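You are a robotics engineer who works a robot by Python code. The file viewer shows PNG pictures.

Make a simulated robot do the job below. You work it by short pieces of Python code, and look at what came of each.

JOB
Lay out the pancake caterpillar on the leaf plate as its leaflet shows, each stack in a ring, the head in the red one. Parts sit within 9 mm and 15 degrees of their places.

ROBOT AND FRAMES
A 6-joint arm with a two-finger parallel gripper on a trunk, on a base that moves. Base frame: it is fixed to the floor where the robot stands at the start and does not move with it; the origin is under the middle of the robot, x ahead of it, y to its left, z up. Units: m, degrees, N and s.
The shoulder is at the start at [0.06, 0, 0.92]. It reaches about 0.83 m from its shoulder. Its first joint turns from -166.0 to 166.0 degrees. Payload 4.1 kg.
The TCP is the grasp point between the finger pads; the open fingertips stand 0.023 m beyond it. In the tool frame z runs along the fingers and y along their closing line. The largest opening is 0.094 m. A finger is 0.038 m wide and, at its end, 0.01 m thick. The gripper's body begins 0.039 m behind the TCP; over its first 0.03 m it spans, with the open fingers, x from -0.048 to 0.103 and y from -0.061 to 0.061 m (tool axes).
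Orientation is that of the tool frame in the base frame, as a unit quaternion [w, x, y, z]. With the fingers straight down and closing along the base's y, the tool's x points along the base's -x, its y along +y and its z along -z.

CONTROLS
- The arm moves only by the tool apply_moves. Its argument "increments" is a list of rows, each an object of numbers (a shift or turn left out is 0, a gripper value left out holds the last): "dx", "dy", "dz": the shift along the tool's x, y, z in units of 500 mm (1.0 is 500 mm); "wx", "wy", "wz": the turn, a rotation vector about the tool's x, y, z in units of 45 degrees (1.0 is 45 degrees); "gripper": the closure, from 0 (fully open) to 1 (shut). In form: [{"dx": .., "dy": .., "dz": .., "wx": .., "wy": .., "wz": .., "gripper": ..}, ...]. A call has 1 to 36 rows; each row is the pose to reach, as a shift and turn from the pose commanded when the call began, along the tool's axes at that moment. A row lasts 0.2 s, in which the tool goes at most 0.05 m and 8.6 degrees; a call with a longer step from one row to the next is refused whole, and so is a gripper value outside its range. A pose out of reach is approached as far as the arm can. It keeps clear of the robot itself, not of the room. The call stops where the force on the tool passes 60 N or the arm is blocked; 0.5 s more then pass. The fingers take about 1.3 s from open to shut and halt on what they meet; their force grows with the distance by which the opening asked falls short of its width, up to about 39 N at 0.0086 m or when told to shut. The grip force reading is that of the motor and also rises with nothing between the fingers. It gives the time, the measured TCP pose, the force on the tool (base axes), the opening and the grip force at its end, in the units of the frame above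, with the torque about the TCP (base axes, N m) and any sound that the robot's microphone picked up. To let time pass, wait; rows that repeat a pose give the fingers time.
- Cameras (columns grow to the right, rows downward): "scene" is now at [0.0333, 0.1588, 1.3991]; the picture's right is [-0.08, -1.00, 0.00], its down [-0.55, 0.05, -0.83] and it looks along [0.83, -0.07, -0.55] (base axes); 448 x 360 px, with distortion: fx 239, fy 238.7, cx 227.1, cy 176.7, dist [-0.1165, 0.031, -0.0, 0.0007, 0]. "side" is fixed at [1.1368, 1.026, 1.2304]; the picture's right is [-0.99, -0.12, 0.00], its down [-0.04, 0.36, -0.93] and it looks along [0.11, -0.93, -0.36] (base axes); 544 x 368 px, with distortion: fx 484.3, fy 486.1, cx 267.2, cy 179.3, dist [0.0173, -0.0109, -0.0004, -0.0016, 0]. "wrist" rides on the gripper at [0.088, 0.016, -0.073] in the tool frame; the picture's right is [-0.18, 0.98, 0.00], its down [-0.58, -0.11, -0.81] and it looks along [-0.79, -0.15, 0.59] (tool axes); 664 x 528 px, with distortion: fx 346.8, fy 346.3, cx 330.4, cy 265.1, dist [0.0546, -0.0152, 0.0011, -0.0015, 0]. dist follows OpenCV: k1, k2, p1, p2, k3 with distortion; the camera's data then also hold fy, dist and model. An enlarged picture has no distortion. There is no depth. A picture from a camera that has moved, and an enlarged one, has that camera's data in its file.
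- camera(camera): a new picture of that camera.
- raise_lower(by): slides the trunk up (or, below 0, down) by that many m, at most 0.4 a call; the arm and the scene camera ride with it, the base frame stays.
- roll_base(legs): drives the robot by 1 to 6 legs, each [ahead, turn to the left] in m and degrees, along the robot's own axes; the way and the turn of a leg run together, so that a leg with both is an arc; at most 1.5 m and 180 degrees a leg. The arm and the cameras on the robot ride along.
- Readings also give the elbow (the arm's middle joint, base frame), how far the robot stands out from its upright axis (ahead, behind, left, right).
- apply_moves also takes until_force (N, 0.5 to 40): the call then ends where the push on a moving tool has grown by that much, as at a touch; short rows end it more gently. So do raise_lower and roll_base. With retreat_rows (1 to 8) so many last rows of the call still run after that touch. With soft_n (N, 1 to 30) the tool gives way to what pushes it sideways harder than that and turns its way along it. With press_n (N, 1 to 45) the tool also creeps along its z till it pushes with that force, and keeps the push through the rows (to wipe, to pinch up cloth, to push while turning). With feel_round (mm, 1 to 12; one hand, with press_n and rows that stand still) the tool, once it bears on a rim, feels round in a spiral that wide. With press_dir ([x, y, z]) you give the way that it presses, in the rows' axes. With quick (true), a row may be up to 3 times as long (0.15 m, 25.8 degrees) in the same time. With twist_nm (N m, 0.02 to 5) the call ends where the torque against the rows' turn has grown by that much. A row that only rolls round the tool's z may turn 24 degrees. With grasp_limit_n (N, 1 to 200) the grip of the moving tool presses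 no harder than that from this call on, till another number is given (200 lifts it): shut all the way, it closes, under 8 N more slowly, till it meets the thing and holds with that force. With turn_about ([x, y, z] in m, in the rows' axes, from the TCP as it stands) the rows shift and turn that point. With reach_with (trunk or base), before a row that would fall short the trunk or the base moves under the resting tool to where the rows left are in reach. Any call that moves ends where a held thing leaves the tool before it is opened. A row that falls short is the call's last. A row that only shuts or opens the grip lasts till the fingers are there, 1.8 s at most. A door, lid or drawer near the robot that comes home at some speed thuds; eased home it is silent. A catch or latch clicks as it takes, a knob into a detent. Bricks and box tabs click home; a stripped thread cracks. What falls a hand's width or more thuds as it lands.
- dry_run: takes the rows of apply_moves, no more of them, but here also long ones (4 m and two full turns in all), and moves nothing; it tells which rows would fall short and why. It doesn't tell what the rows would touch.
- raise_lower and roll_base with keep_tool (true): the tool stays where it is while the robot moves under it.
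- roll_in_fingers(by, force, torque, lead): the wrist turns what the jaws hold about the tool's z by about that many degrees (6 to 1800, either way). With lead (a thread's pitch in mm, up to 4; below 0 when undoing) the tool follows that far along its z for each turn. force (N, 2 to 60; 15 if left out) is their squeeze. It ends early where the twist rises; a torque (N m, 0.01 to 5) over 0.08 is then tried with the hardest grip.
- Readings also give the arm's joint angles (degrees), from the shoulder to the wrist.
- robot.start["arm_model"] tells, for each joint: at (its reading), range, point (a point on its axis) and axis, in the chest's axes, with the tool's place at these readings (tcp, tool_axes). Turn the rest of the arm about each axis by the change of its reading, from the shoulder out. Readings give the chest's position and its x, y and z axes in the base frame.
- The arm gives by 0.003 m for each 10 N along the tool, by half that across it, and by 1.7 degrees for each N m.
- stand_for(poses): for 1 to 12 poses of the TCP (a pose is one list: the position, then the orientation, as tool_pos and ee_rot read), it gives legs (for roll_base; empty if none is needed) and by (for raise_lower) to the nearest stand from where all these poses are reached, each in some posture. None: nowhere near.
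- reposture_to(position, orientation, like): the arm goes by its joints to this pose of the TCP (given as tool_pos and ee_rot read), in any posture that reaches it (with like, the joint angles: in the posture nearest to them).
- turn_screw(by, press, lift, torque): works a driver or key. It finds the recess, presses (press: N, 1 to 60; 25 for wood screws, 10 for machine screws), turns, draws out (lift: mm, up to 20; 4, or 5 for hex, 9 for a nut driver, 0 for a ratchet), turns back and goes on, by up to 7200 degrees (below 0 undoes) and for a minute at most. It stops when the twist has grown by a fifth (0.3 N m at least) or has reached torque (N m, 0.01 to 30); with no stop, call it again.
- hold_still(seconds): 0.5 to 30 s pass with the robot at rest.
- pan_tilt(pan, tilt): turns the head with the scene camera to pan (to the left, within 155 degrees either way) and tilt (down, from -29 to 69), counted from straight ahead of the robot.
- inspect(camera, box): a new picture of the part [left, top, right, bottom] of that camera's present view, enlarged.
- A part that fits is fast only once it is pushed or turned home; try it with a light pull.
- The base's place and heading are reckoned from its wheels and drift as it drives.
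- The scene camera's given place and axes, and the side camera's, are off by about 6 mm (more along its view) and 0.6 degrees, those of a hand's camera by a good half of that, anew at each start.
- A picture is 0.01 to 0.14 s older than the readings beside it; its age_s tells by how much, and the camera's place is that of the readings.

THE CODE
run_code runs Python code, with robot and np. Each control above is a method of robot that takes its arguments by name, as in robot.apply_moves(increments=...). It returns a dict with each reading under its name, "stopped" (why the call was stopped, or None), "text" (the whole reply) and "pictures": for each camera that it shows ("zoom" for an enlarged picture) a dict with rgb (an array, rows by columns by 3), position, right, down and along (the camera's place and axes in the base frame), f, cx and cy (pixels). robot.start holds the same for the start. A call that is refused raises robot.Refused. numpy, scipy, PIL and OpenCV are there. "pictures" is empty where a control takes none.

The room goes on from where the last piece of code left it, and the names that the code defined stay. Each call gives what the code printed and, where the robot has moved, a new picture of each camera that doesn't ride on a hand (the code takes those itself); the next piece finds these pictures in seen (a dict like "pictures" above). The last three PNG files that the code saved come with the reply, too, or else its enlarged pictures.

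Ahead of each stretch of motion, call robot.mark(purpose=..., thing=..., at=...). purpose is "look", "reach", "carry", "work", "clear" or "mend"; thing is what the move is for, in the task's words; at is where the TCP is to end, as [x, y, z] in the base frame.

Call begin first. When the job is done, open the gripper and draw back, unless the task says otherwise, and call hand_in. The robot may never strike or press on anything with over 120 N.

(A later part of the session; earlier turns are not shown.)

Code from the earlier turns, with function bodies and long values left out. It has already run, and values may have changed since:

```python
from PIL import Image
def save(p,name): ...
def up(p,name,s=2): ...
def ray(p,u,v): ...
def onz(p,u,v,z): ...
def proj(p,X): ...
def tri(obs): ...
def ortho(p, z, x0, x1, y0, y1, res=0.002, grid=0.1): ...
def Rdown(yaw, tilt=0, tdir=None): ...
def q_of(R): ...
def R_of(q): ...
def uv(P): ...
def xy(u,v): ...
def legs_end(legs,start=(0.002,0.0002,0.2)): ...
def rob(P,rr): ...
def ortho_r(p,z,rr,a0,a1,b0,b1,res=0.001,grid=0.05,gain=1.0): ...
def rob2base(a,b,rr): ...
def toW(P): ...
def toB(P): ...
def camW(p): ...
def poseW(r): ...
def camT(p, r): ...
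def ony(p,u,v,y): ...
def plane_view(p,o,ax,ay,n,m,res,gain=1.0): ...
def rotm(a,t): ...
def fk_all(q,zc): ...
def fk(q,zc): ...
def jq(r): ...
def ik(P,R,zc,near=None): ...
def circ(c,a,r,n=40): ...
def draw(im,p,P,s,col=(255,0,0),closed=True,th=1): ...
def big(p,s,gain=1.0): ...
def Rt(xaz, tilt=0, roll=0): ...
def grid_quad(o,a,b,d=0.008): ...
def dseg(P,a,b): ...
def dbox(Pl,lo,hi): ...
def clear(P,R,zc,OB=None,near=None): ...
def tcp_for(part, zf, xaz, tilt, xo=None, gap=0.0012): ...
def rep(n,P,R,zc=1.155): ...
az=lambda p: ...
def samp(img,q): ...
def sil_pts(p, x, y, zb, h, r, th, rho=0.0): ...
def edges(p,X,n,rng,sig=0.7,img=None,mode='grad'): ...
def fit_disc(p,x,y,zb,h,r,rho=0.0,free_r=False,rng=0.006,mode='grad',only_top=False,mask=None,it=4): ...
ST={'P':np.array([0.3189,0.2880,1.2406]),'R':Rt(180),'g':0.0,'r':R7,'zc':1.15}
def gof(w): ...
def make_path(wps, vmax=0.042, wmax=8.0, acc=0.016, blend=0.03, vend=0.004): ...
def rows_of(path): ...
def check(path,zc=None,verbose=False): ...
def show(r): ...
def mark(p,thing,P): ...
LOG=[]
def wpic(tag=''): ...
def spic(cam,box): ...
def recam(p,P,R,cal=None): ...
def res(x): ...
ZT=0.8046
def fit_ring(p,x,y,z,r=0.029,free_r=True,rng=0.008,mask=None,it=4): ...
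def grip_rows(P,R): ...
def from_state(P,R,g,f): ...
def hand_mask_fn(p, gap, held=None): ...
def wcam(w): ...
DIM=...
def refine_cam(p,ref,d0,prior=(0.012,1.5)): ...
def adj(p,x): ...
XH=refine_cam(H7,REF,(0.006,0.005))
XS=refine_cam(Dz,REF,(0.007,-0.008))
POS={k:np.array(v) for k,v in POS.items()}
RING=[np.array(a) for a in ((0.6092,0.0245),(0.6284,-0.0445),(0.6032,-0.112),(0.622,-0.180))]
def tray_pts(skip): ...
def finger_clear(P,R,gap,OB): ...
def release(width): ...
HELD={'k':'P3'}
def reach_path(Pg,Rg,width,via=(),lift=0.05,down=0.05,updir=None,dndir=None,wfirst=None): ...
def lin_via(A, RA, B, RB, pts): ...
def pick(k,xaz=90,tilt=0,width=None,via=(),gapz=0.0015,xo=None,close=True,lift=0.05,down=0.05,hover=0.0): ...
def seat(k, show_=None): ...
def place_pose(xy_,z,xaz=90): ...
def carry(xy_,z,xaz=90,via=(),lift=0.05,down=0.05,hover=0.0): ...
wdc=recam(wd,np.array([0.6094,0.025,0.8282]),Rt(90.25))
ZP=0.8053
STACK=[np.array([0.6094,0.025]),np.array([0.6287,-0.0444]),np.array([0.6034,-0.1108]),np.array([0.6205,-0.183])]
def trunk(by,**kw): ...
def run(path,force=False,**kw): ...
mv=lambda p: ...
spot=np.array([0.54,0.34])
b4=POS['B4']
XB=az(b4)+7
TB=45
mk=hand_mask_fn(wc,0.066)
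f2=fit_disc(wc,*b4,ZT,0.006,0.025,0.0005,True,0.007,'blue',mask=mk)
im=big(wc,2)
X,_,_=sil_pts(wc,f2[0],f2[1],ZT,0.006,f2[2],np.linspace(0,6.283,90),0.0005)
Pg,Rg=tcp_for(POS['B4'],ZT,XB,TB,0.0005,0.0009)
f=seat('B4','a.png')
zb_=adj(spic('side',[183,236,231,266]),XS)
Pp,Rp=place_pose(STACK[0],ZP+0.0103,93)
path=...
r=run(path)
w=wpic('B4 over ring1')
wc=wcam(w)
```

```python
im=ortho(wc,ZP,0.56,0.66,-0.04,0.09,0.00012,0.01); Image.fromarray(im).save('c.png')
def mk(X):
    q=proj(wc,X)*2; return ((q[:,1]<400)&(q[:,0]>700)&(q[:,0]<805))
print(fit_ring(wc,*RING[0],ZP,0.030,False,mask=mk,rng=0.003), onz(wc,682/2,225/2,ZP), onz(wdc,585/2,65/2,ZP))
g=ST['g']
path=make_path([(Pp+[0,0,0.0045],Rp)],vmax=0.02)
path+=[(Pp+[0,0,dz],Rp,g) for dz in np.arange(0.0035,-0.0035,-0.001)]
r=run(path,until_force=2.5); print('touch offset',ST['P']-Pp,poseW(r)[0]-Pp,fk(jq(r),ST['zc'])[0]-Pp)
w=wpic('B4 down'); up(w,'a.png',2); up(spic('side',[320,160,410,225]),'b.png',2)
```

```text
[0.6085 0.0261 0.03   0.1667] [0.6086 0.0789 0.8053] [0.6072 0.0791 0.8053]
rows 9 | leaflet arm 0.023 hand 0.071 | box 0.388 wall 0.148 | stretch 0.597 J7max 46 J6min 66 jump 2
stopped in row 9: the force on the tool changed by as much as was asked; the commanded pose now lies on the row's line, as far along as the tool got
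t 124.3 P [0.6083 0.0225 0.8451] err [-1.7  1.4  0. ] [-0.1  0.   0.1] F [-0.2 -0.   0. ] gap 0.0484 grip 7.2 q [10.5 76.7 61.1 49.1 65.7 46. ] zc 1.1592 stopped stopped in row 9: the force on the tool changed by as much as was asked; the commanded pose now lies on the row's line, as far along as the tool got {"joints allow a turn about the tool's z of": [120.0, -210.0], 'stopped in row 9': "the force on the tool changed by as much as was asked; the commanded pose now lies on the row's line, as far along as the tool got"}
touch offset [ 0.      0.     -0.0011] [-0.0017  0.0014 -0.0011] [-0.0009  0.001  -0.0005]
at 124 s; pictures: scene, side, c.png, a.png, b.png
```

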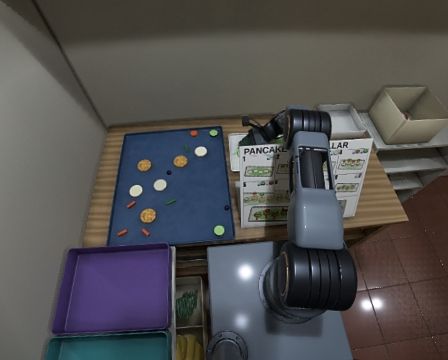

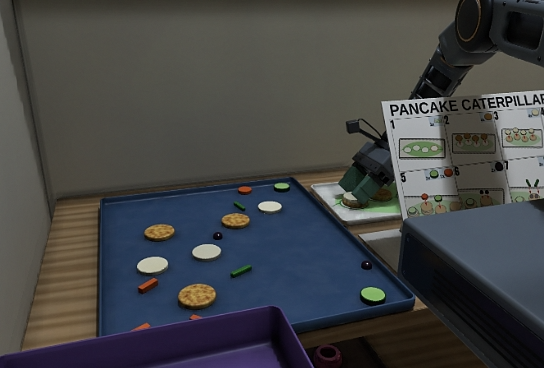

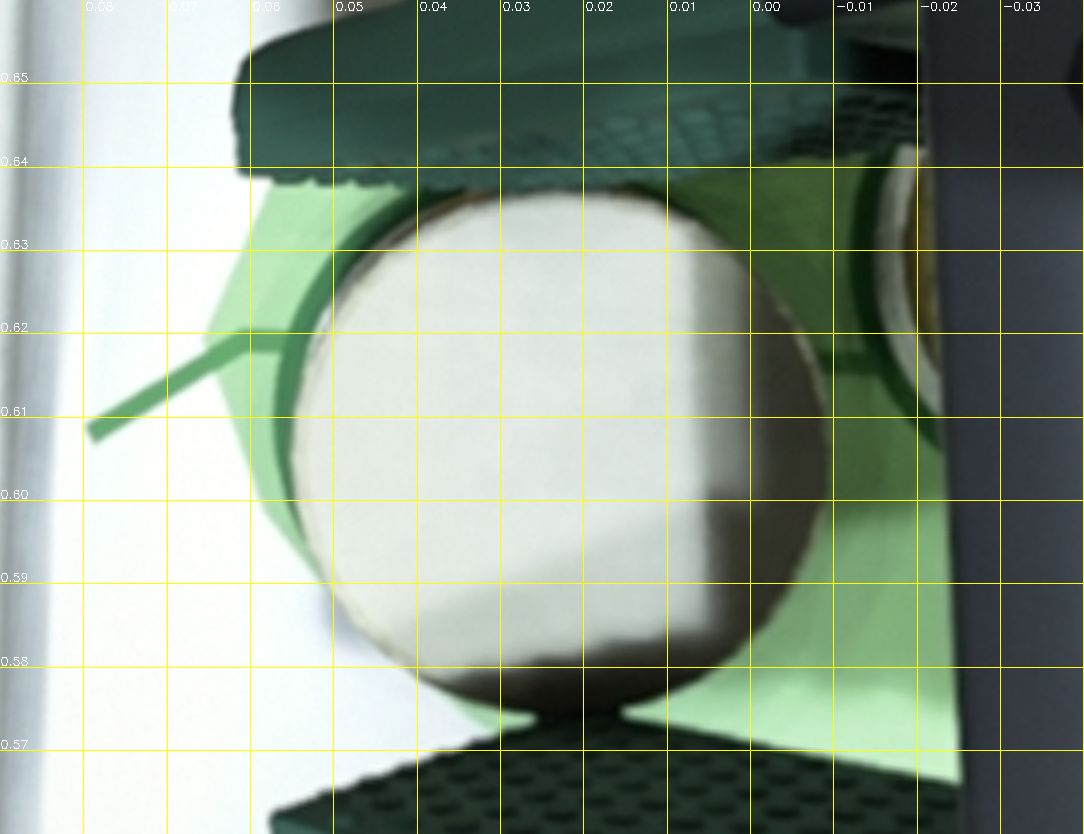

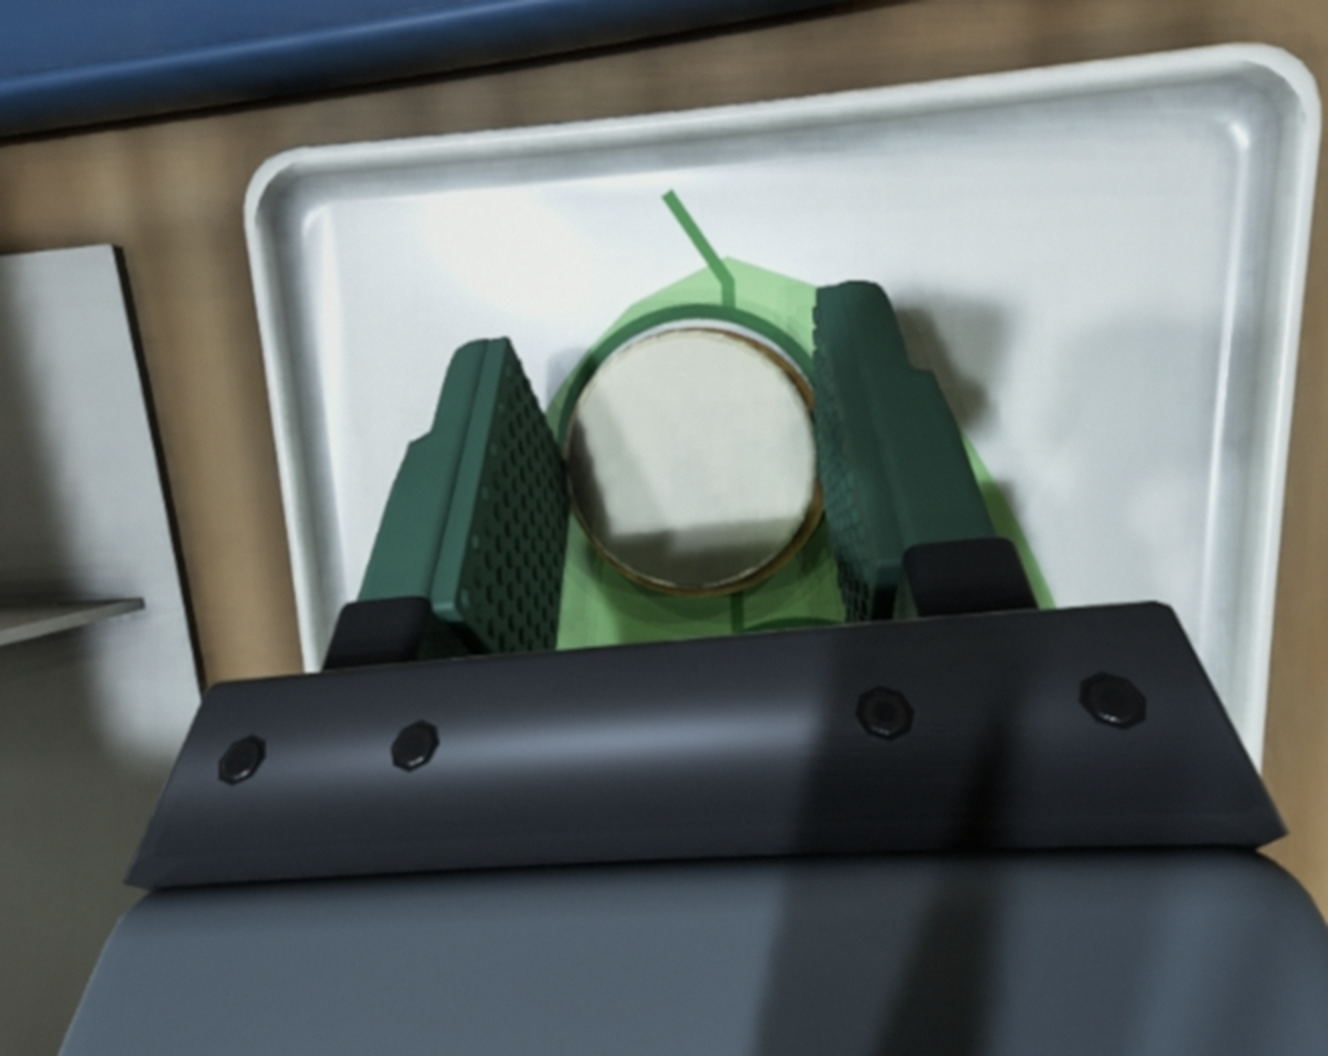

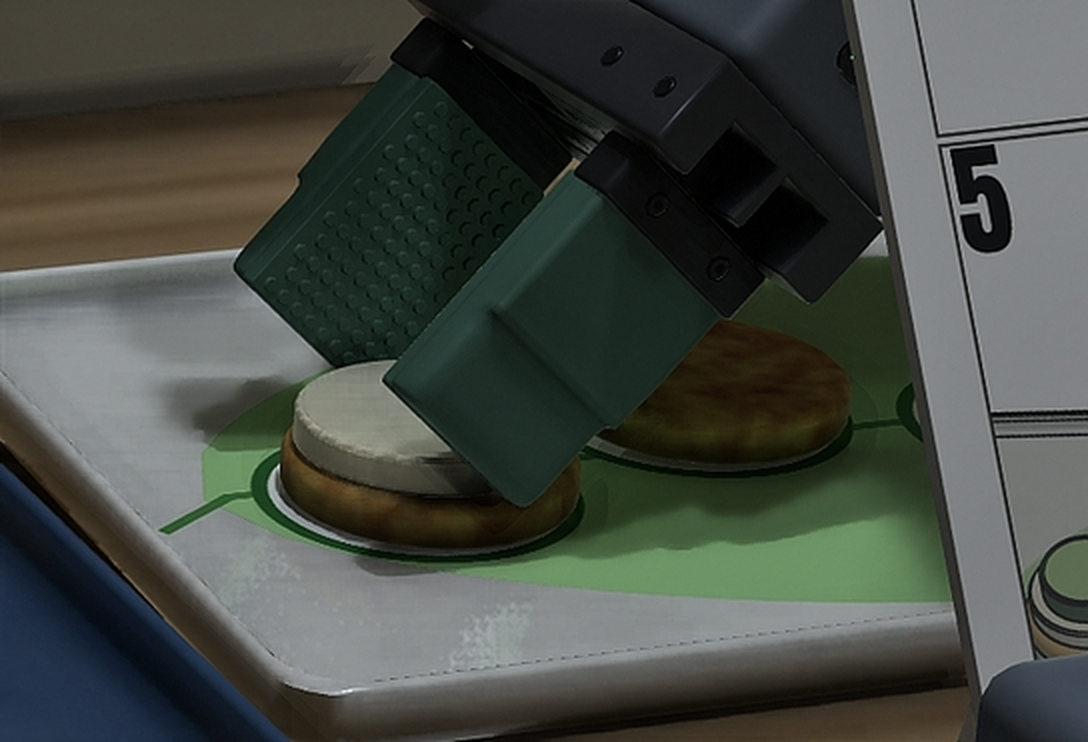

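```python
POS.pop('B4'); DIM['P']=(0.010,0.0275,0.003); Z1=0.8150
Hn=adj(spic('scene',[100,120,235,250]),XH)
for k,p in POS.items():
    h,r_,rho=DIM[k[0]]; fh=fit_disc(Hn,*p,ZT,h,r_,rho,False,0.005,'blue' if k[0] in 'PBK' else 'grad'); print(k,p,fh)
    if k[0]=='B': POS[k]=fh[:2]
def best_xaz(k,tilt=0,lo=50,hi=130,pref=90,width=None,xo=None,need=0.008):
    p=POS[k]; width=2*DIM[k[0]][1]+0.015 if width is None else width; OB=tray_pts(k); out=[]
    for xa in range(lo,hi+1,2):
        P_,R_=tcp_for(p,ZT,xa,tilt,xo); q,d,a,h=clear(P_,R_,ST['zc'])
        if q is None or abs(q[5])>168 or d>0.647: continue
        fc=min(finger_clear(P_,R_,width+0.001,OB)); out.append((min(fc,need)*1000+min(a,h,0.025)*200-0.02*abs(xa-pref),xa,fc,a,h,d))
    b=max(out); print(k,'xaz',b[1],np.round(b[2:],4)); return b[1]
release(0.064)
xa=best_xaz('B1')
r=pick('B1',xa,via=[[0.615,0.11,0.90]],gapz=0.0012,lift=0.04)
f=seat('B1','a.png')
assert 0.045<r['finger_gap']<0.053
r=carry(STACK[1],Z1+0.0002,via=[[0.63,0.10,0.885]],down=0.04)
w=wpic('B1 down'); up(w,'b.png',2); up(spic('side',[320,160,410,225]),'c.png',2)
```

```text
P5 [0.591 0.295] [0.5903 0.2947 0.0275 0.5556]
P6 [0.36   0.4105] [0.3598 0.4106 0.0275 0.8111]
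P7 [0.5847 0.4435] [0.5843 0.4437 0.0275 0.6111]
B1 [0.6367 0.2099] [0.6343 0.2098 0.025  0.6111]
B2 [0.4873 0.373 ] [0.4854 0.3726 0.025  0.7667]
B3 [0.4695 0.4669] [0.4683 0.4663 0.025  0.7   ]
C1 [0.2847 0.1598] [0.2859 0.1591 0.018  0.4333]
C2 [0.7323 0.1502] [0.7297 0.1497 0.018  0.5889]
K [0.7415 0.2368] [0.7396 0.2368 0.015  0.3333]
G1 [0.365  0.1255] [0.3639 0.125  0.0085 0.8333]
G2 [0.54 0.34] [0.5383 0.3401 0.0085 0.6111]
rows 2 | leaflet arm 0.024 hand 0.071 | box 0.388 wall 0.148 | stretch 0.597 J7max 46 J6min 66 jump 0
t 125.2 P [0.6083 0.0226 0.845 ] err [-1.7  1.5 -0.1] [-0.1  0.   0.1] F [0.3 0.5 0.4] gap 0.0642 grip 0.0 q [10.5 76.7 61.  49.1 65.7 46. ] zc 1.1592 stopped None {'mean force': [0.0, 0.14, 0.35], "joints allow a turn about the tool's z of": [120.0, -210.0]}
B1 xaz 90 [0.0368 0.0459 0.1899 0.6304]
B1 finger/body room [0.0368 0.0541]
rows 14 | leaflet arm 0.031 hand 0.075 | box 0.329 wall 0.129 | stretch 0.630 J7max 110 J6min 48 jump 13
t 129.9 P [0.6344 0.2095 0.8293] err [ 0.1 -0.3  0.5] [0.1 0.  0.3] F [-0.9  0.3  0.4] gap 0.0482 grip 6.8 q [-20.1  81.5  43.2   0.2  55.4 110.2] zc 1.1592 stopped None {'mean force': [0.0, -0.13, 0.03], "joints allow a turn about the tool's z of": [60.0, -280.0]}
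seat B1 [0.6344 0.2101 0.025  0.5333] moved [0.1 0.3] tool [ 0.3  0.1 24.2]
rows 13 | leaflet arm 0.055 hand 0.088 | box 0.331 wall 0.129 | stretch 0.627 J7max 110 J6min 45 jump 7
t 132.6 P [ 0.6285 -0.0432  0.8385] err [-0.1  1.5 -0.9] [0.2 0.  0.2] F [ 0.3 -0.5 -0.3] gap 0.0482 grip 7.1 q [ 4.4 70.5 64.4  0.1 45.3 85.7] zc 1.1592 stopped None {'mean force': [0.01, -0.07, -0.73], "joints allow a turn about the tool's z of": [80.0, -250.0]}
at 133 s; pictures: scene, side, a.png, b.png, c.png
```

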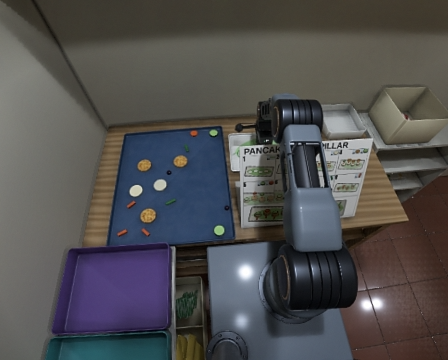

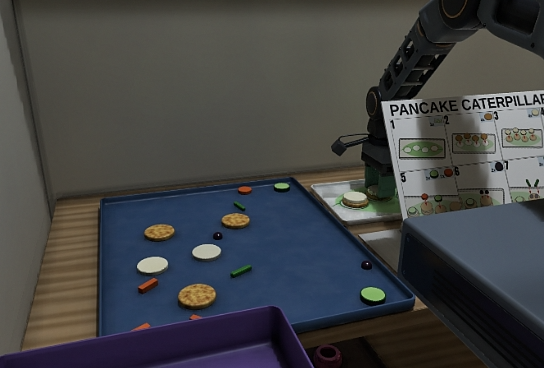

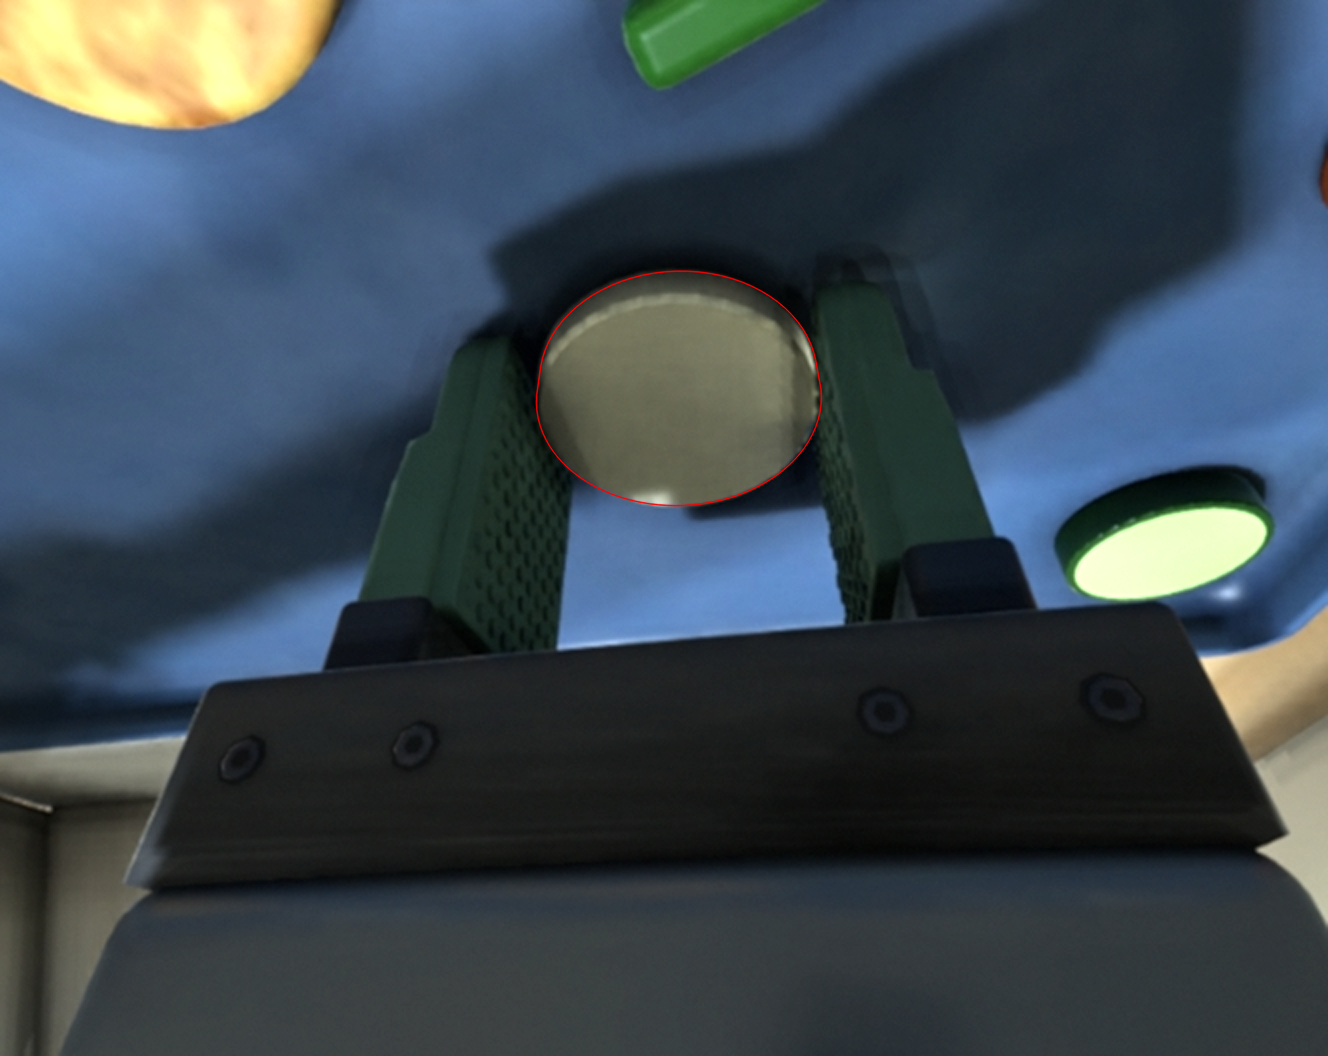

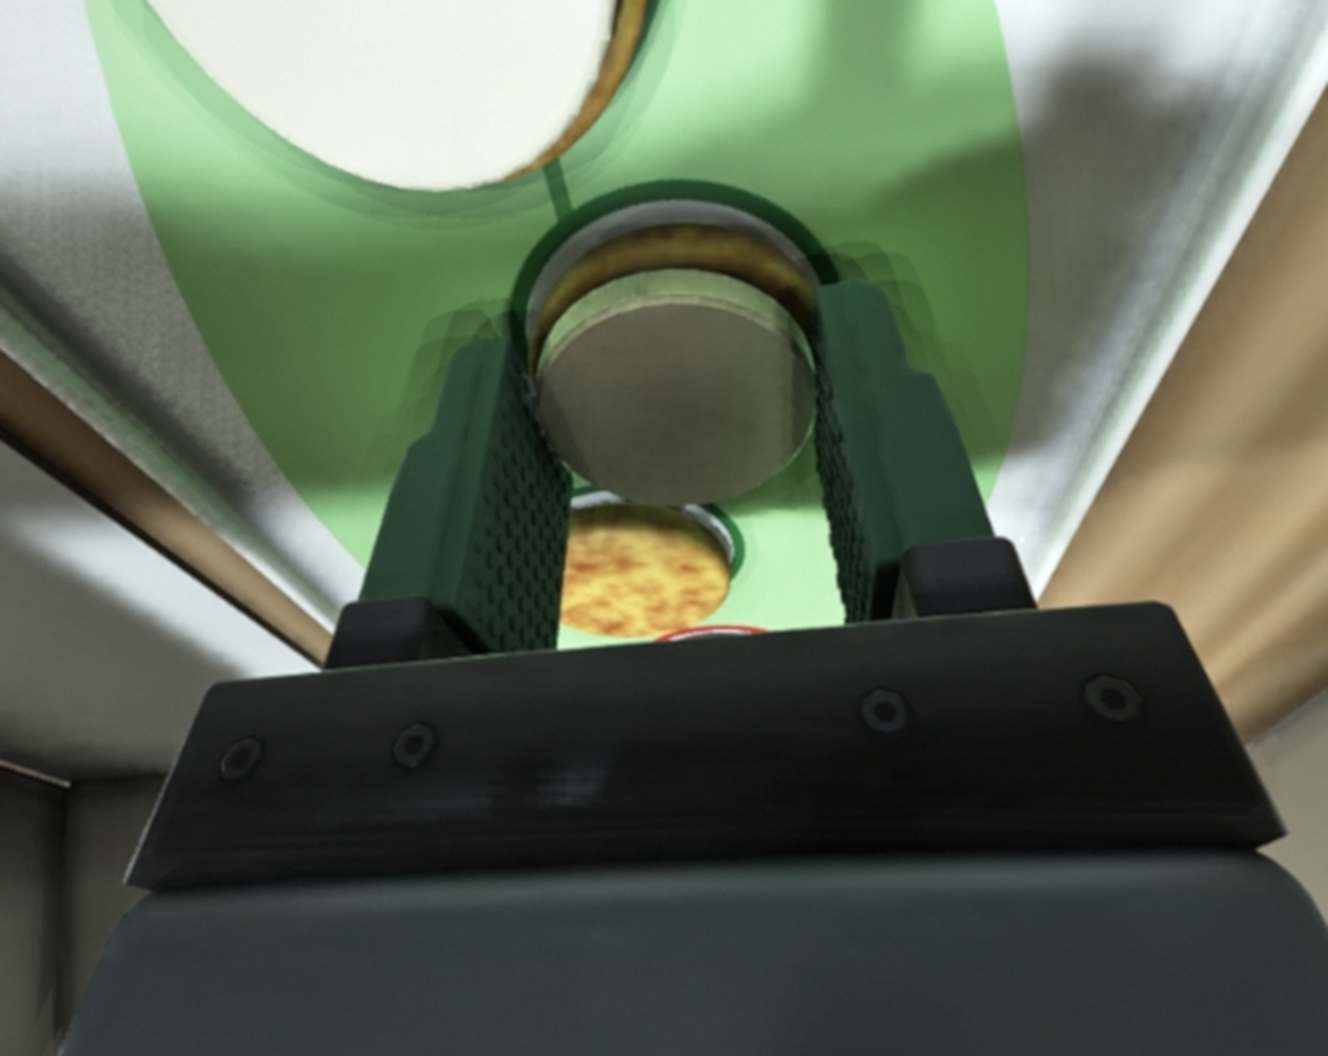

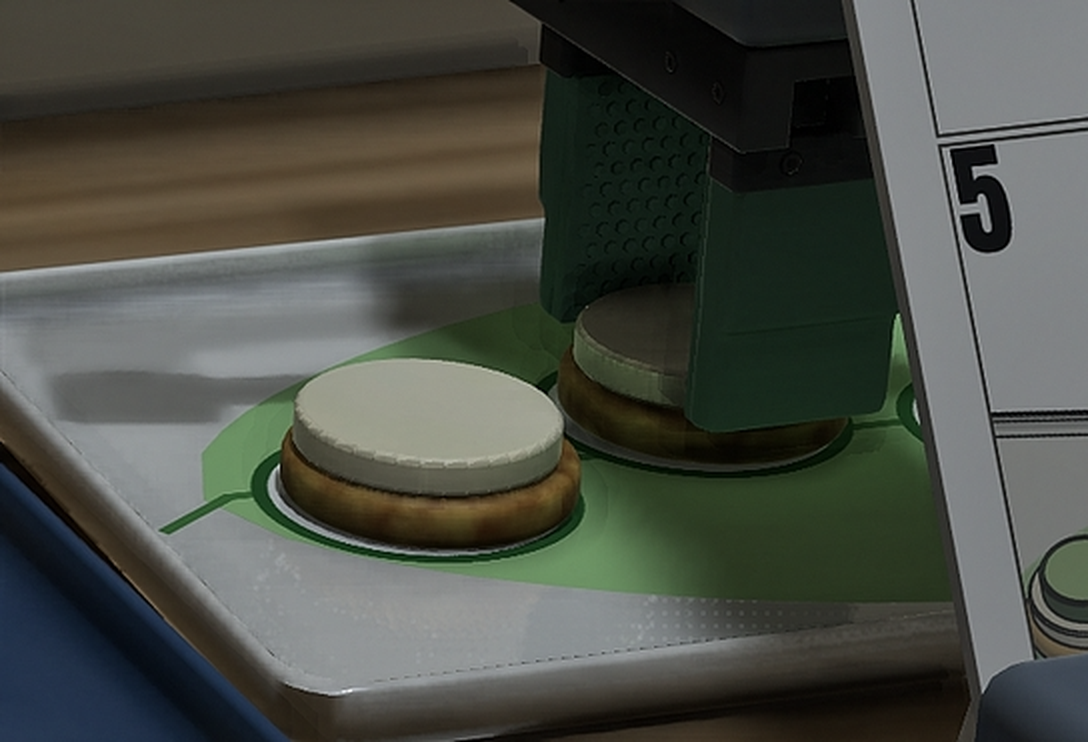

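```python
POS['G2']=np.array([0.539,0.340]); POS['C2']=np.array([0.7297,0.1497]); POS['K']=np.array([0.739,0.2368]); POS['G1']=np.array([0.364,0.125]); POS['P5']=np.array([0.5903,0.2947]); POS['P7']=np.array([0.584,0.4437])
release(0.064)
xa=best_xaz('B2')
r=pick('B2',xa,via=[[0.605,0.12,0.89]],gapz=0.0012,lift=0.045)
f=seat('B2')
assert 0.045<r['finger_gap']<0.053
r=carry(STACK[2]+[0.0004,0.0004],Z1+0.0001,via=[[0.60,0.10,0.89]],down=0.045)
w=wpic('B2 down'); up(w,'b.png',2)
```

```text
rows 2 | leaflet arm 0.055 hand 0.088 | box 0.388 wall 0.134 | stretch 0.588 J7max 86 J6min 45 jump 0
t 133.6 P [ 0.6285 -0.0432  0.8383] err [-0.1  1.5 -1.1] [0.2 0.  0.2] F [0.3 0.7 0.4] gap 0.0642 grip 0.1 q [ 4.4 70.5 64.4  0.1 45.3 85.7] zc 1.1592 stopped None {'mean force': [0.03, 0.19, 0.1], "joints allow a turn about the tool's z of": [80.0, -250.0]}
B2 xaz 90 [0.0081 0.1784 0.2428 0.586 ]
B2 finger/body room [0.0081 0.0502]
rows 18 | leaflet arm 0.063 hand 0.092 | box 0.176 wall 0.134 | stretch 0.586 J7max 131 J6min 43 jump 4
t 138.9 P [0.4856 0.3733 0.8291] err [0.1 0.7 0.3] [0.2 0.  0.3] F [ 0.9 -0.2  2.3] gap 0.0482 grip 5.4 q [-41.3  71.3  64.8   0.2  44.  131.4] zc 1.1592 stopped None {'mean force': [-0.02, 0.03, 0.34], "joints allow a turn about the tool's z of": [40.0, -300.0]}
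seat B2 [0.4852 0.3717 0.025  0.6333] moved [-0.2 -0.9] tool [-0.9 -0.2 24.2]
rows 19 | leaflet arm 0.047 hand 0.064 | box 0.176 wall 0.159 | stretch 0.583 J7max 131 J6min 42 jump 4
t 142.8 P [ 0.6023 -0.1088  0.84  ] err [-1.7  0.7  0.7] [ 0.2 -0.1  0.2] F [-0.2  1.   3.6] gap 0.0484 grip 5.5 q [11.3 67.8 70.2  0.  42.2 78.9] zc 1.1593 stopped None {'mean force': [0.0, -0.25, 2.61], "joints allow a turn about the tool's z of": [90.0, -250.0]}
at 143 s; pictures: scene, side, b.png
```

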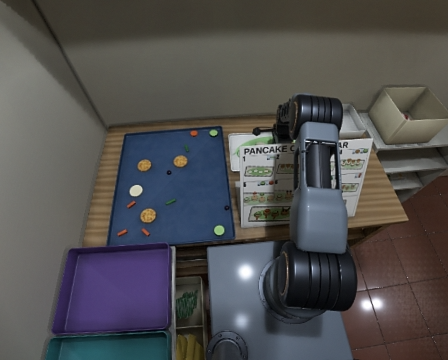

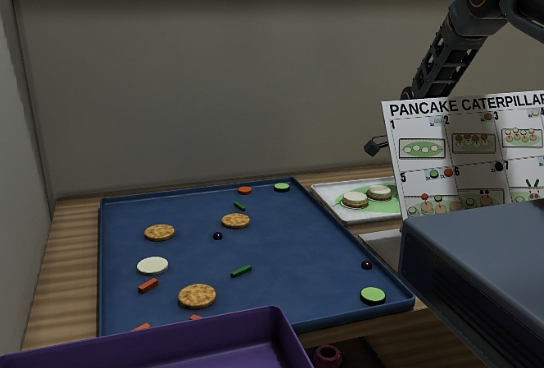

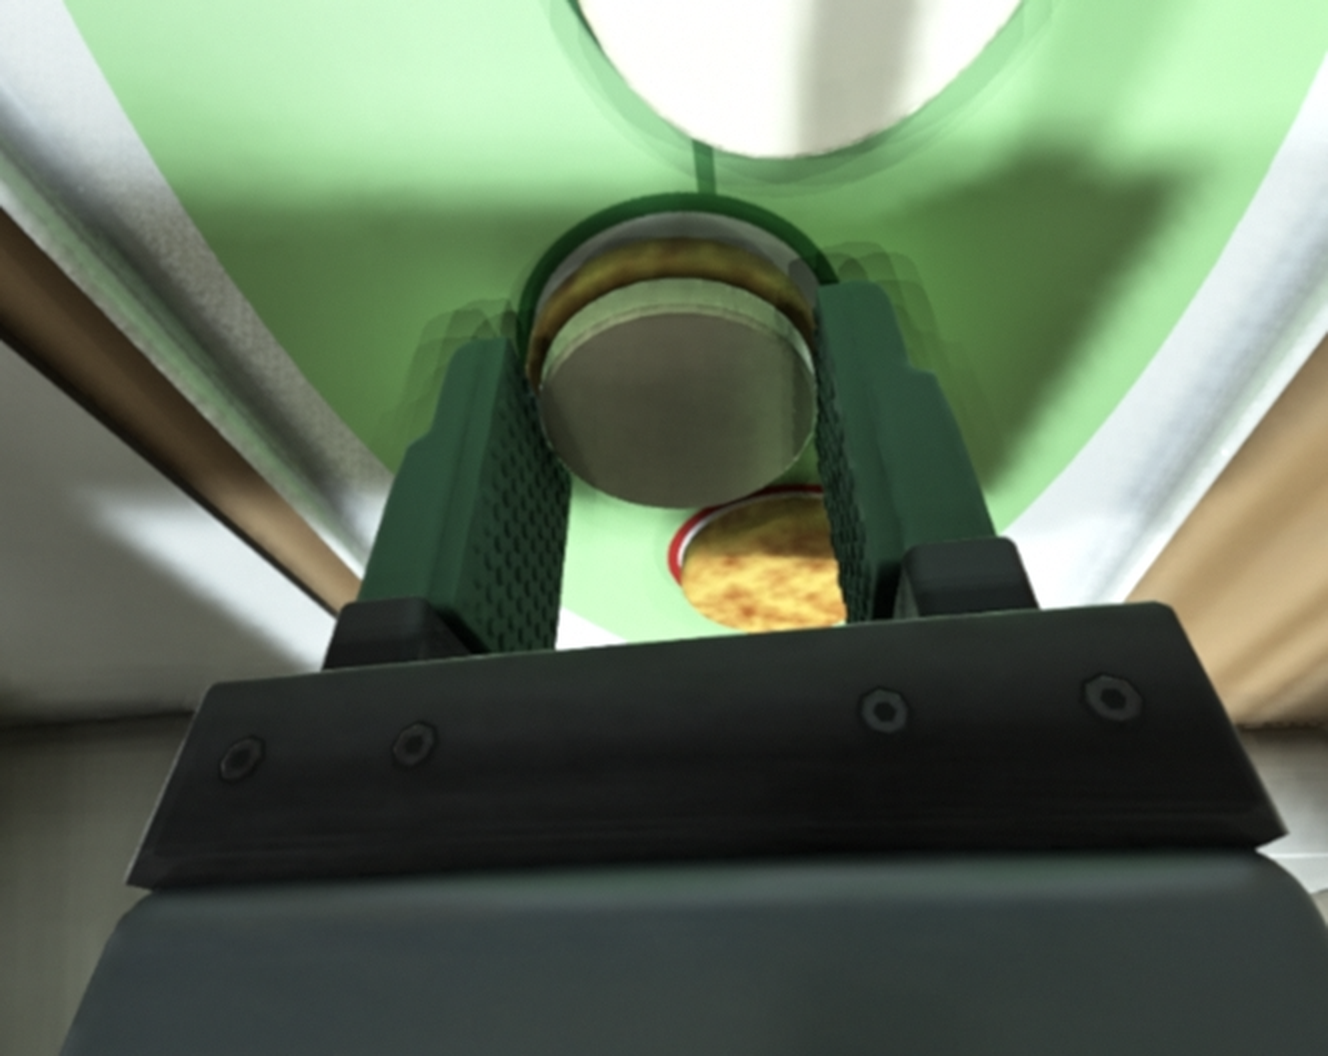

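```python
release(0.064)
xa=best_xaz('B3')
r=pick('B3',xa,via=[[0.60,0.12,0.89]],gapz=0.0012,lift=0.045)
f=seat('B3')
assert 0.045<r['finger_gap']<0.053
r=carry(STACK[3]+[0.0002,-0.0003],Z1+0.0005,via=[[0.595,0.10,0.89]],down=0.045)
w=wpic('B3 down'); up(w,'b.png',2)
for k,ts in (('C2',(22,25,28,31)),('K',(32,35,38,41,44)),('P7',(20,23,26)),('P5',(0,))):
    for t in ts:
        for off in (6,10,16): rep('%s t%d o%d'%(k,t,off),*tcp_for(POS[k],ZT,az(POS[k])+off,t),ST['zc'])
```

```text
rows 2 | leaflet arm 0.047 hand 0.064 | box 0.388 wall 0.159 | stretch 0.573 J7max 79 J6min 42 jump 0
t 143.8 P [ 0.6044 -0.11    0.8379] err [ 0.4 -0.5 -1.4] [ 0.2 -0.1  0.3] F [ 0.6 -0.3  0.5] gap 0.0645 grip 0.1 q [11.3 67.9 70.2  0.  42.1 78.9] zc 1.1592 stopped None {'mean force': [-0.03, 0.11, 1.18], "joints allow a turn about the tool's z of": [90.0, -250.0]}
B3 xaz 130 [0.0067 0.1862 0.3112 0.6385]
B3 finger/body room [0.0067 0.0509]
rows 22 | leaflet arm 0.054 hand 0.069 | box 0.144 wall 0.066 | stretch 0.639 J7max 99 J6min 43 jump 8
t 150.0 P [0.4695 0.4681 0.8294] err [1.2 1.7 0.6] [0.3 0.2 0.3] F [-0.3 -1.1  0.4] gap 0.0483 grip 7.1 q [-48.8  85.1  35.7   0.3  59.4  98.9] zc 1.1592 stopped None {'mean force': [0.02, -0.17, -0.03], "joints allow a turn about the tool's z of": [70.0, -270.0]}
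seat B3 [0.4688 0.4656 0.025  0.6   ] moved [ 0.5 -0.7] tool [-0.9 -0.1 24.2]
rows 23 | leaflet arm 0.041 hand 0.081 | box 0.145 wall 0.066 | stretch 0.635 J7max 99 J6min 42 jump 10
t 154.8 P [ 0.6197 -0.1818  0.8396] err [-1.1  0.7 -0.1] [ 0.1  0.1 -0.1] F [ 0.3 -0.   0.5] gap 0.0483 grip 6.7 q [18.  74.1 56.6  0.1 49.4 72. ] zc 1.1592 stopped None {'mean force': [-0.15, -0.08, -0.49], "joints allow a turn about the tool's z of": [100.0, -240.0]}
C2 t22 o6      d=0.641 arm 0.011 hand 0.227 q=[-12  87  35   4  37 171]
C2 t22 o10     d=0.642 arm 0.010 hand 0.230 q=[-12  87  34   7  38 164]
C2 t22 o16     d=0.644 arm 0.007 hand 0.231 q=[-11  88  32  10  39 156]
C2 t25 o6      d=0.634 arm 0.020 hand 0.222 q=[-12  84  41   6  31 169]
C2 t25 o10     d=0.634 arm 0.019 hand 0.225 q=[-11  84  40   9  31 162]
C2 t25 o16     d=0.636 arm 0.017 hand 0.226 q=[-11  85  39  14  33 152]
C2 t28 o6      d=0.626 arm 0.025 hand 0.217 q=[-12  82  46   8  25 167]
C2 t28 o10     d=0.627 arm 0.025 hand 0.219 q=[-11  82  45  12  26 159]
C2 t28 o16     d=0.629 arm 0.023 hand 0.221 q=[-10  83  44  18  28 148]
C2 t31 o6      d=0.619 arm 0.028 hand 0.211 q=[-12  80  50  11  19 164]
C2 t31 o10     d=0.620 arm 0.028 hand 0.214 q=[-11  80  50  17  20 154]
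C2 t31 o16     d=0.622 arm 0.026 hand 0.215 q=[-10  81  48  25  23 141]
K t32 o6       d=0.648 arm 0.005 hand 0.258 q=[-18  92  27   7  30 168]
K t32 o10      d=0.649 arm 0.000 hand 0.261 q=[-18  92  26  12  31 160]
K t32 o16      d=0.651 arm -0.011 hand 0.266 q=[-17  95  21  17  35 150]
K t35 o6       d=0.641 arm 0.013 hand 0.252 q=[-18  88  35  10  23 165]
K t35 o10      d=0.642 arm 0.009 hand 0.256 q=[-18  89  34  17  24 155]
K t35 o16      d=0.645 arm 0.000 hand 0.261 q=[-17  90  31  23  27 143]
K t38 o6       d=0.634 arm 0.017 hand 0.247 q=[-18  86  40  15  17 160]
K t38 o10      d=0.636 arm 0.013 hand 0.251 q=[-17  86  39  24  18 148]
K t38 o16      d=0.639 arm 0.006 hand 0.256 q=[-16  88  37  32  22 135]
K t41 o6       d=0.628 arm 0.019 hand 0.242 q=[-18  85  44  25  11 150]
K t41 o10      d=0.630 arm 0.015 hand 0.245 q=[-17  85  43  35  14 136]
K t41 o16      d=0.633 arm 0.008 hand 0.251 q=[-16  86  41  44  18 123]
K t44 o6       d=0.623 arm 0.019 hand 0.237 q=[-18  84  48  46   7 129]
K t44 o10      d=0.624 arm 0.015 hand 0.241 q=[-17  84  47  56  10 116]
K t44 o16      d=0.628 arm 0.009 hand 0.246 q=[-16  85  45  60  15 107]
P7 t20 o6      d=0.647 arm 0.131 hand 0.319 q=[-40  89  29   3  42 171]
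P7 t20 o10     d=0.647 arm 0.128 hand 0.323 q=[-39  90  28   5  43 166]
P7 t20 o16     d=0.649 arm 0.123 hand 0.329 q=[-39  91  26   8  45 157]
P7 t23 o6      d=0.639 arm 0.138 hand 0.317 q=[-40  86  37   5  35 170]
P7 t23 o10     d=0.640 arm 0.135 hand 0.320 q=[-39  86  36   7  36 164]
P7 t23 o16     d=0.641 arm 0.131 hand 0.326 q=[-39  87  34  11  37 155]
P7 t26 o6      d=0.631 arm 0.144 hand 0.314 q=[-39  83  42   6  29 169]
P7 t26 o10     d=0.632 arm 0.140 hand 0.317 q=[-39  83  42  10  30 161]
P7 t26 o16     d=0.634 arm 0.135 hand 0.323 q=[-38  84  40  15  31 151]
P5 t0 o6       d=0.626 arm 0.094 hand 0.232 q=[-29  80  46   0  54 174]
P5 t0 o10      d=0.626 arm 0.094 hand 0.236 q=[-29  80  46   0  54 170]
P5 t0 o16      d=0.626 arm 0.094 hand 0.239 q=[-29  80  46   0  54 164]
at 155 s; pictures: scene, side, b.png
```

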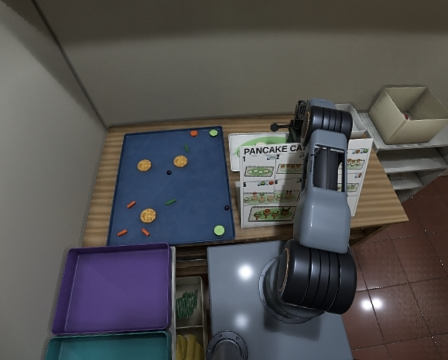

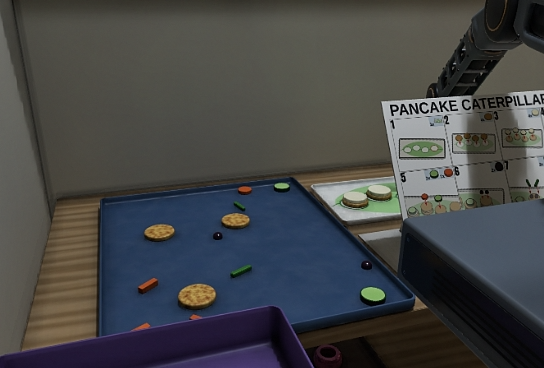

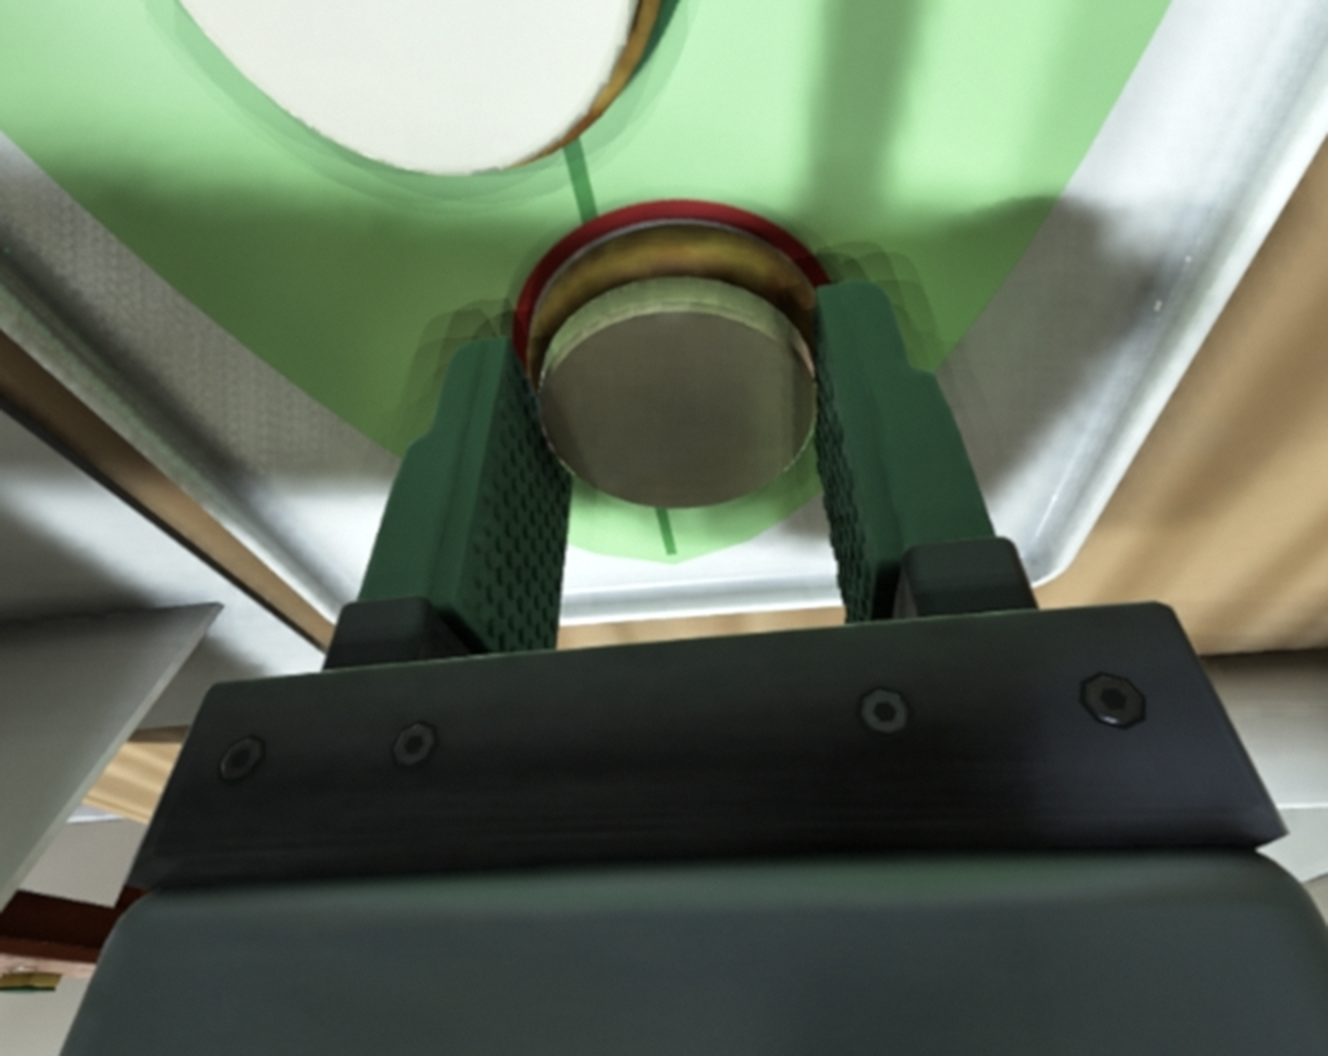

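```python
release(0.064)
c2=POS['C2']; OBt=tray_pts('C2')
for t in (27,30,33):
    for off in (5,8,12):
        for xo in (0.002,0.005):
            P_,R_=tcp_for(c2,ZT,az(c2)+off,t,xo); q,d,a,h=clear(P_,R_,ST['zc']); print(t,off,xo,np.round(finger_clear(P_,R_,0.047,OBt),4),round(a,3),round(d,3),np.round(q))
XC=az(c2)+6; TC=31
Pg,Rg=tcp_for(c2,ZT,XC,TC,0.004)
path=make_path([(ST['P']+[0,0,0.045],None,None),([0.655,-0.02,0.895],Rt(58,14),gof(0.046)),([0.715,0.125,0.885],Rt(27,29),None),(Pg+[0,0,0.03],Rg,None)],blend=0.04)
check(path,verbose=True)
mark('reach','cucumber slice',Pg); r=run(path)
w=wpic('C2 hover'); wc=wcam(w); mk=hand_mask_fn(wc,0.046)
Image.fromarray(ortho(wc,ZT+0.009,0.68,0.79,0.09,0.21,0.00012,0.01)).save('a.png'); up(w,'b.png',2)
up(spic('side',[240,0,544,225]),'c.png',2)
```

```text
rows 2 | leaflet arm 0.041 hand 0.081 | box 0.388 wall 0.142 | stretch 0.607 J7max 72 J6min 49 jump 0
t 156.0 P [ 0.6196 -0.1819  0.8395] err [-1.2  0.6 -0.2] [ 0.1  0.1 -0.1] F [-1.   0.6  0.4] gap 0.0644 grip 0.2 q [18.  74.1 56.6  0.1 49.4 72. ] zc 1.1592 stopped None {'mean force': [0.01, -0.01, 0.22], "joints allow a turn about the tool's z of": [100.0, -240.0]}
27 5 0.002 [0.0009 0.0309] 0.019 0.633 [-12.  84.  41.   5.  28. 170.]
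27 5 0.005 [0.0012 0.0309] 0.022 0.63 [-12.  83.  43.   6.  27. 170.]
27 8 0.002 [0.0004 0.0309] 0.018 0.633 [-12.  84.  41.   9.  29. 164.]
27 8 0.005 [0.0015 0.0309] 0.022 0.631 [-12.  83.  43.   9.  28. 164.]
27 12 0.002 [0.     0.0309] 0.017 0.634 [-11.  84.  40.  12.  30. 157.]
27 12 0.005 [0.0008 0.0309] 0.021 0.632 [-11.  83.  42.  13.  29. 157.]
30 5 0.002 [0.0019 0.028 ] 0.024 0.625 [-12.  82.  47.   8.  22. 168.]
30 5 0.005 [0.0012 0.028 ] 0.027 0.622 [-12.  81.  48.   8.  21. 168.]
30 8 0.002 [0.0017 0.028 ] 0.024 0.625 [-11.  82.  46.  12.  23. 161.]
30 8 0.005 [0.001 0.028] 0.026 0.623 [-11.  81.  48.  12.  22. 161.]
30 12 0.002 [0.0007 0.028 ] 0.023 0.627 [-11.  82.  46.  17.  24. 153.]
30 12 0.005 [0.0012 0.028 ] 0.026 0.624 [-11.  81.  47.  18.  23. 152.]
33 5 0.002 [0.0016 0.025 ] 0.027 0.617 [-12.  80.  51.  11.  16. 164.]
33 5 0.005 [0.0008 0.025 ] 0.028 0.614 [-12.  79.  53.  12.  16. 164.]
33 8 0.002 [0.0016 0.025 ] 0.027 0.618 [-11.  80.  51.  17.  17. 156.]
33 8 0.005 [0.0006 0.025 ] 0.029 0.615 [-11.  79.  52.  18.  16. 155.]
33 12 0.002 [0.0018 0.025 ] 0.026 0.619 [-11.  81.  50.  24.  19. 145.]
33 12 0.005 [0.0007 0.025 ] 0.028 0.616 [-11.  80.  51.  25.  18. 144.]
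[ 0.6208 -0.1824  0.8526] [18 72 58  0 50 72] 0.604 0.049 0.084
[ 0.6223 -0.1753  0.8777] [17 69 60  0 51 73] 0.598 0.066 0.095
[ 0.6275 -0.1505  0.8865] [16 67 62  4 51 78] 0.594 0.073 0.102
[ 0.6349 -0.1155  0.8889] [13 66 63  8 50 85] 0.591 0.078 0.109
[ 0.6424 -0.0801  0.8912] [10 66 65 12 48 92] 0.587 0.081 0.117
[ 0.6501 -0.0447  0.8933] [ 8 65 66 15 46 99] 0.585 0.083 0.126
[ 0.66   -0.0105  0.8936] [  5  65  66  19  43 106] 0.583 0.083 0.136
[0.6723 0.0218 0.8921] [  2  65  66  22  38 112] 0.583 0.081 0.144
[0.6856 0.0539 0.8899] [ -1  66  66  25  33 120] 0.585 0.078 0.162
[0.6988 0.0859 0.8877] [ -4  68  64  25  29 129] 0.589 0.074 0.183
[0.7104 0.113  0.8845] [ -7  69  62  25  24 138] 0.594 0.068 0.199
[0.7207 0.1343 0.8773] [-10  72  58  19  22 150] 0.602 0.061 0.219
[0.7272 0.145  0.8691] [-11  75  55  13  21 160] 0.609 0.053 0.223
[0.7301 0.1498 0.8653] [-12  76  53  10  20 165] 0.613 0.049 0.224
rows 14 | leaflet arm 0.049 hand 0.084 | box 0.380 wall 0.021 | stretch 0.613 J7max 165 J6min 20 jump 12
rows 14 | leaflet arm 0.049 hand 0.084 | box 0.380 wall 0.021 | stretch 0.613 J7max 165 J6min 20 jump 12
t 159.4 P [0.7285 0.1509 0.8653] err [-1.6  1.1 -0. ] [ 0.2 -0.2 -0. ] F [-0.2  0.1 -0.1] gap 0.0461 grip 0.0 q [-11.8  75.5  53.5  10.3  20.5 164.5] zc 1.1592 stopped None {"joints allow a turn about the tool's z of": [10.0, -330.0]}
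at 159 s; pictures: scene, side, a.png, b.png, c.png
```

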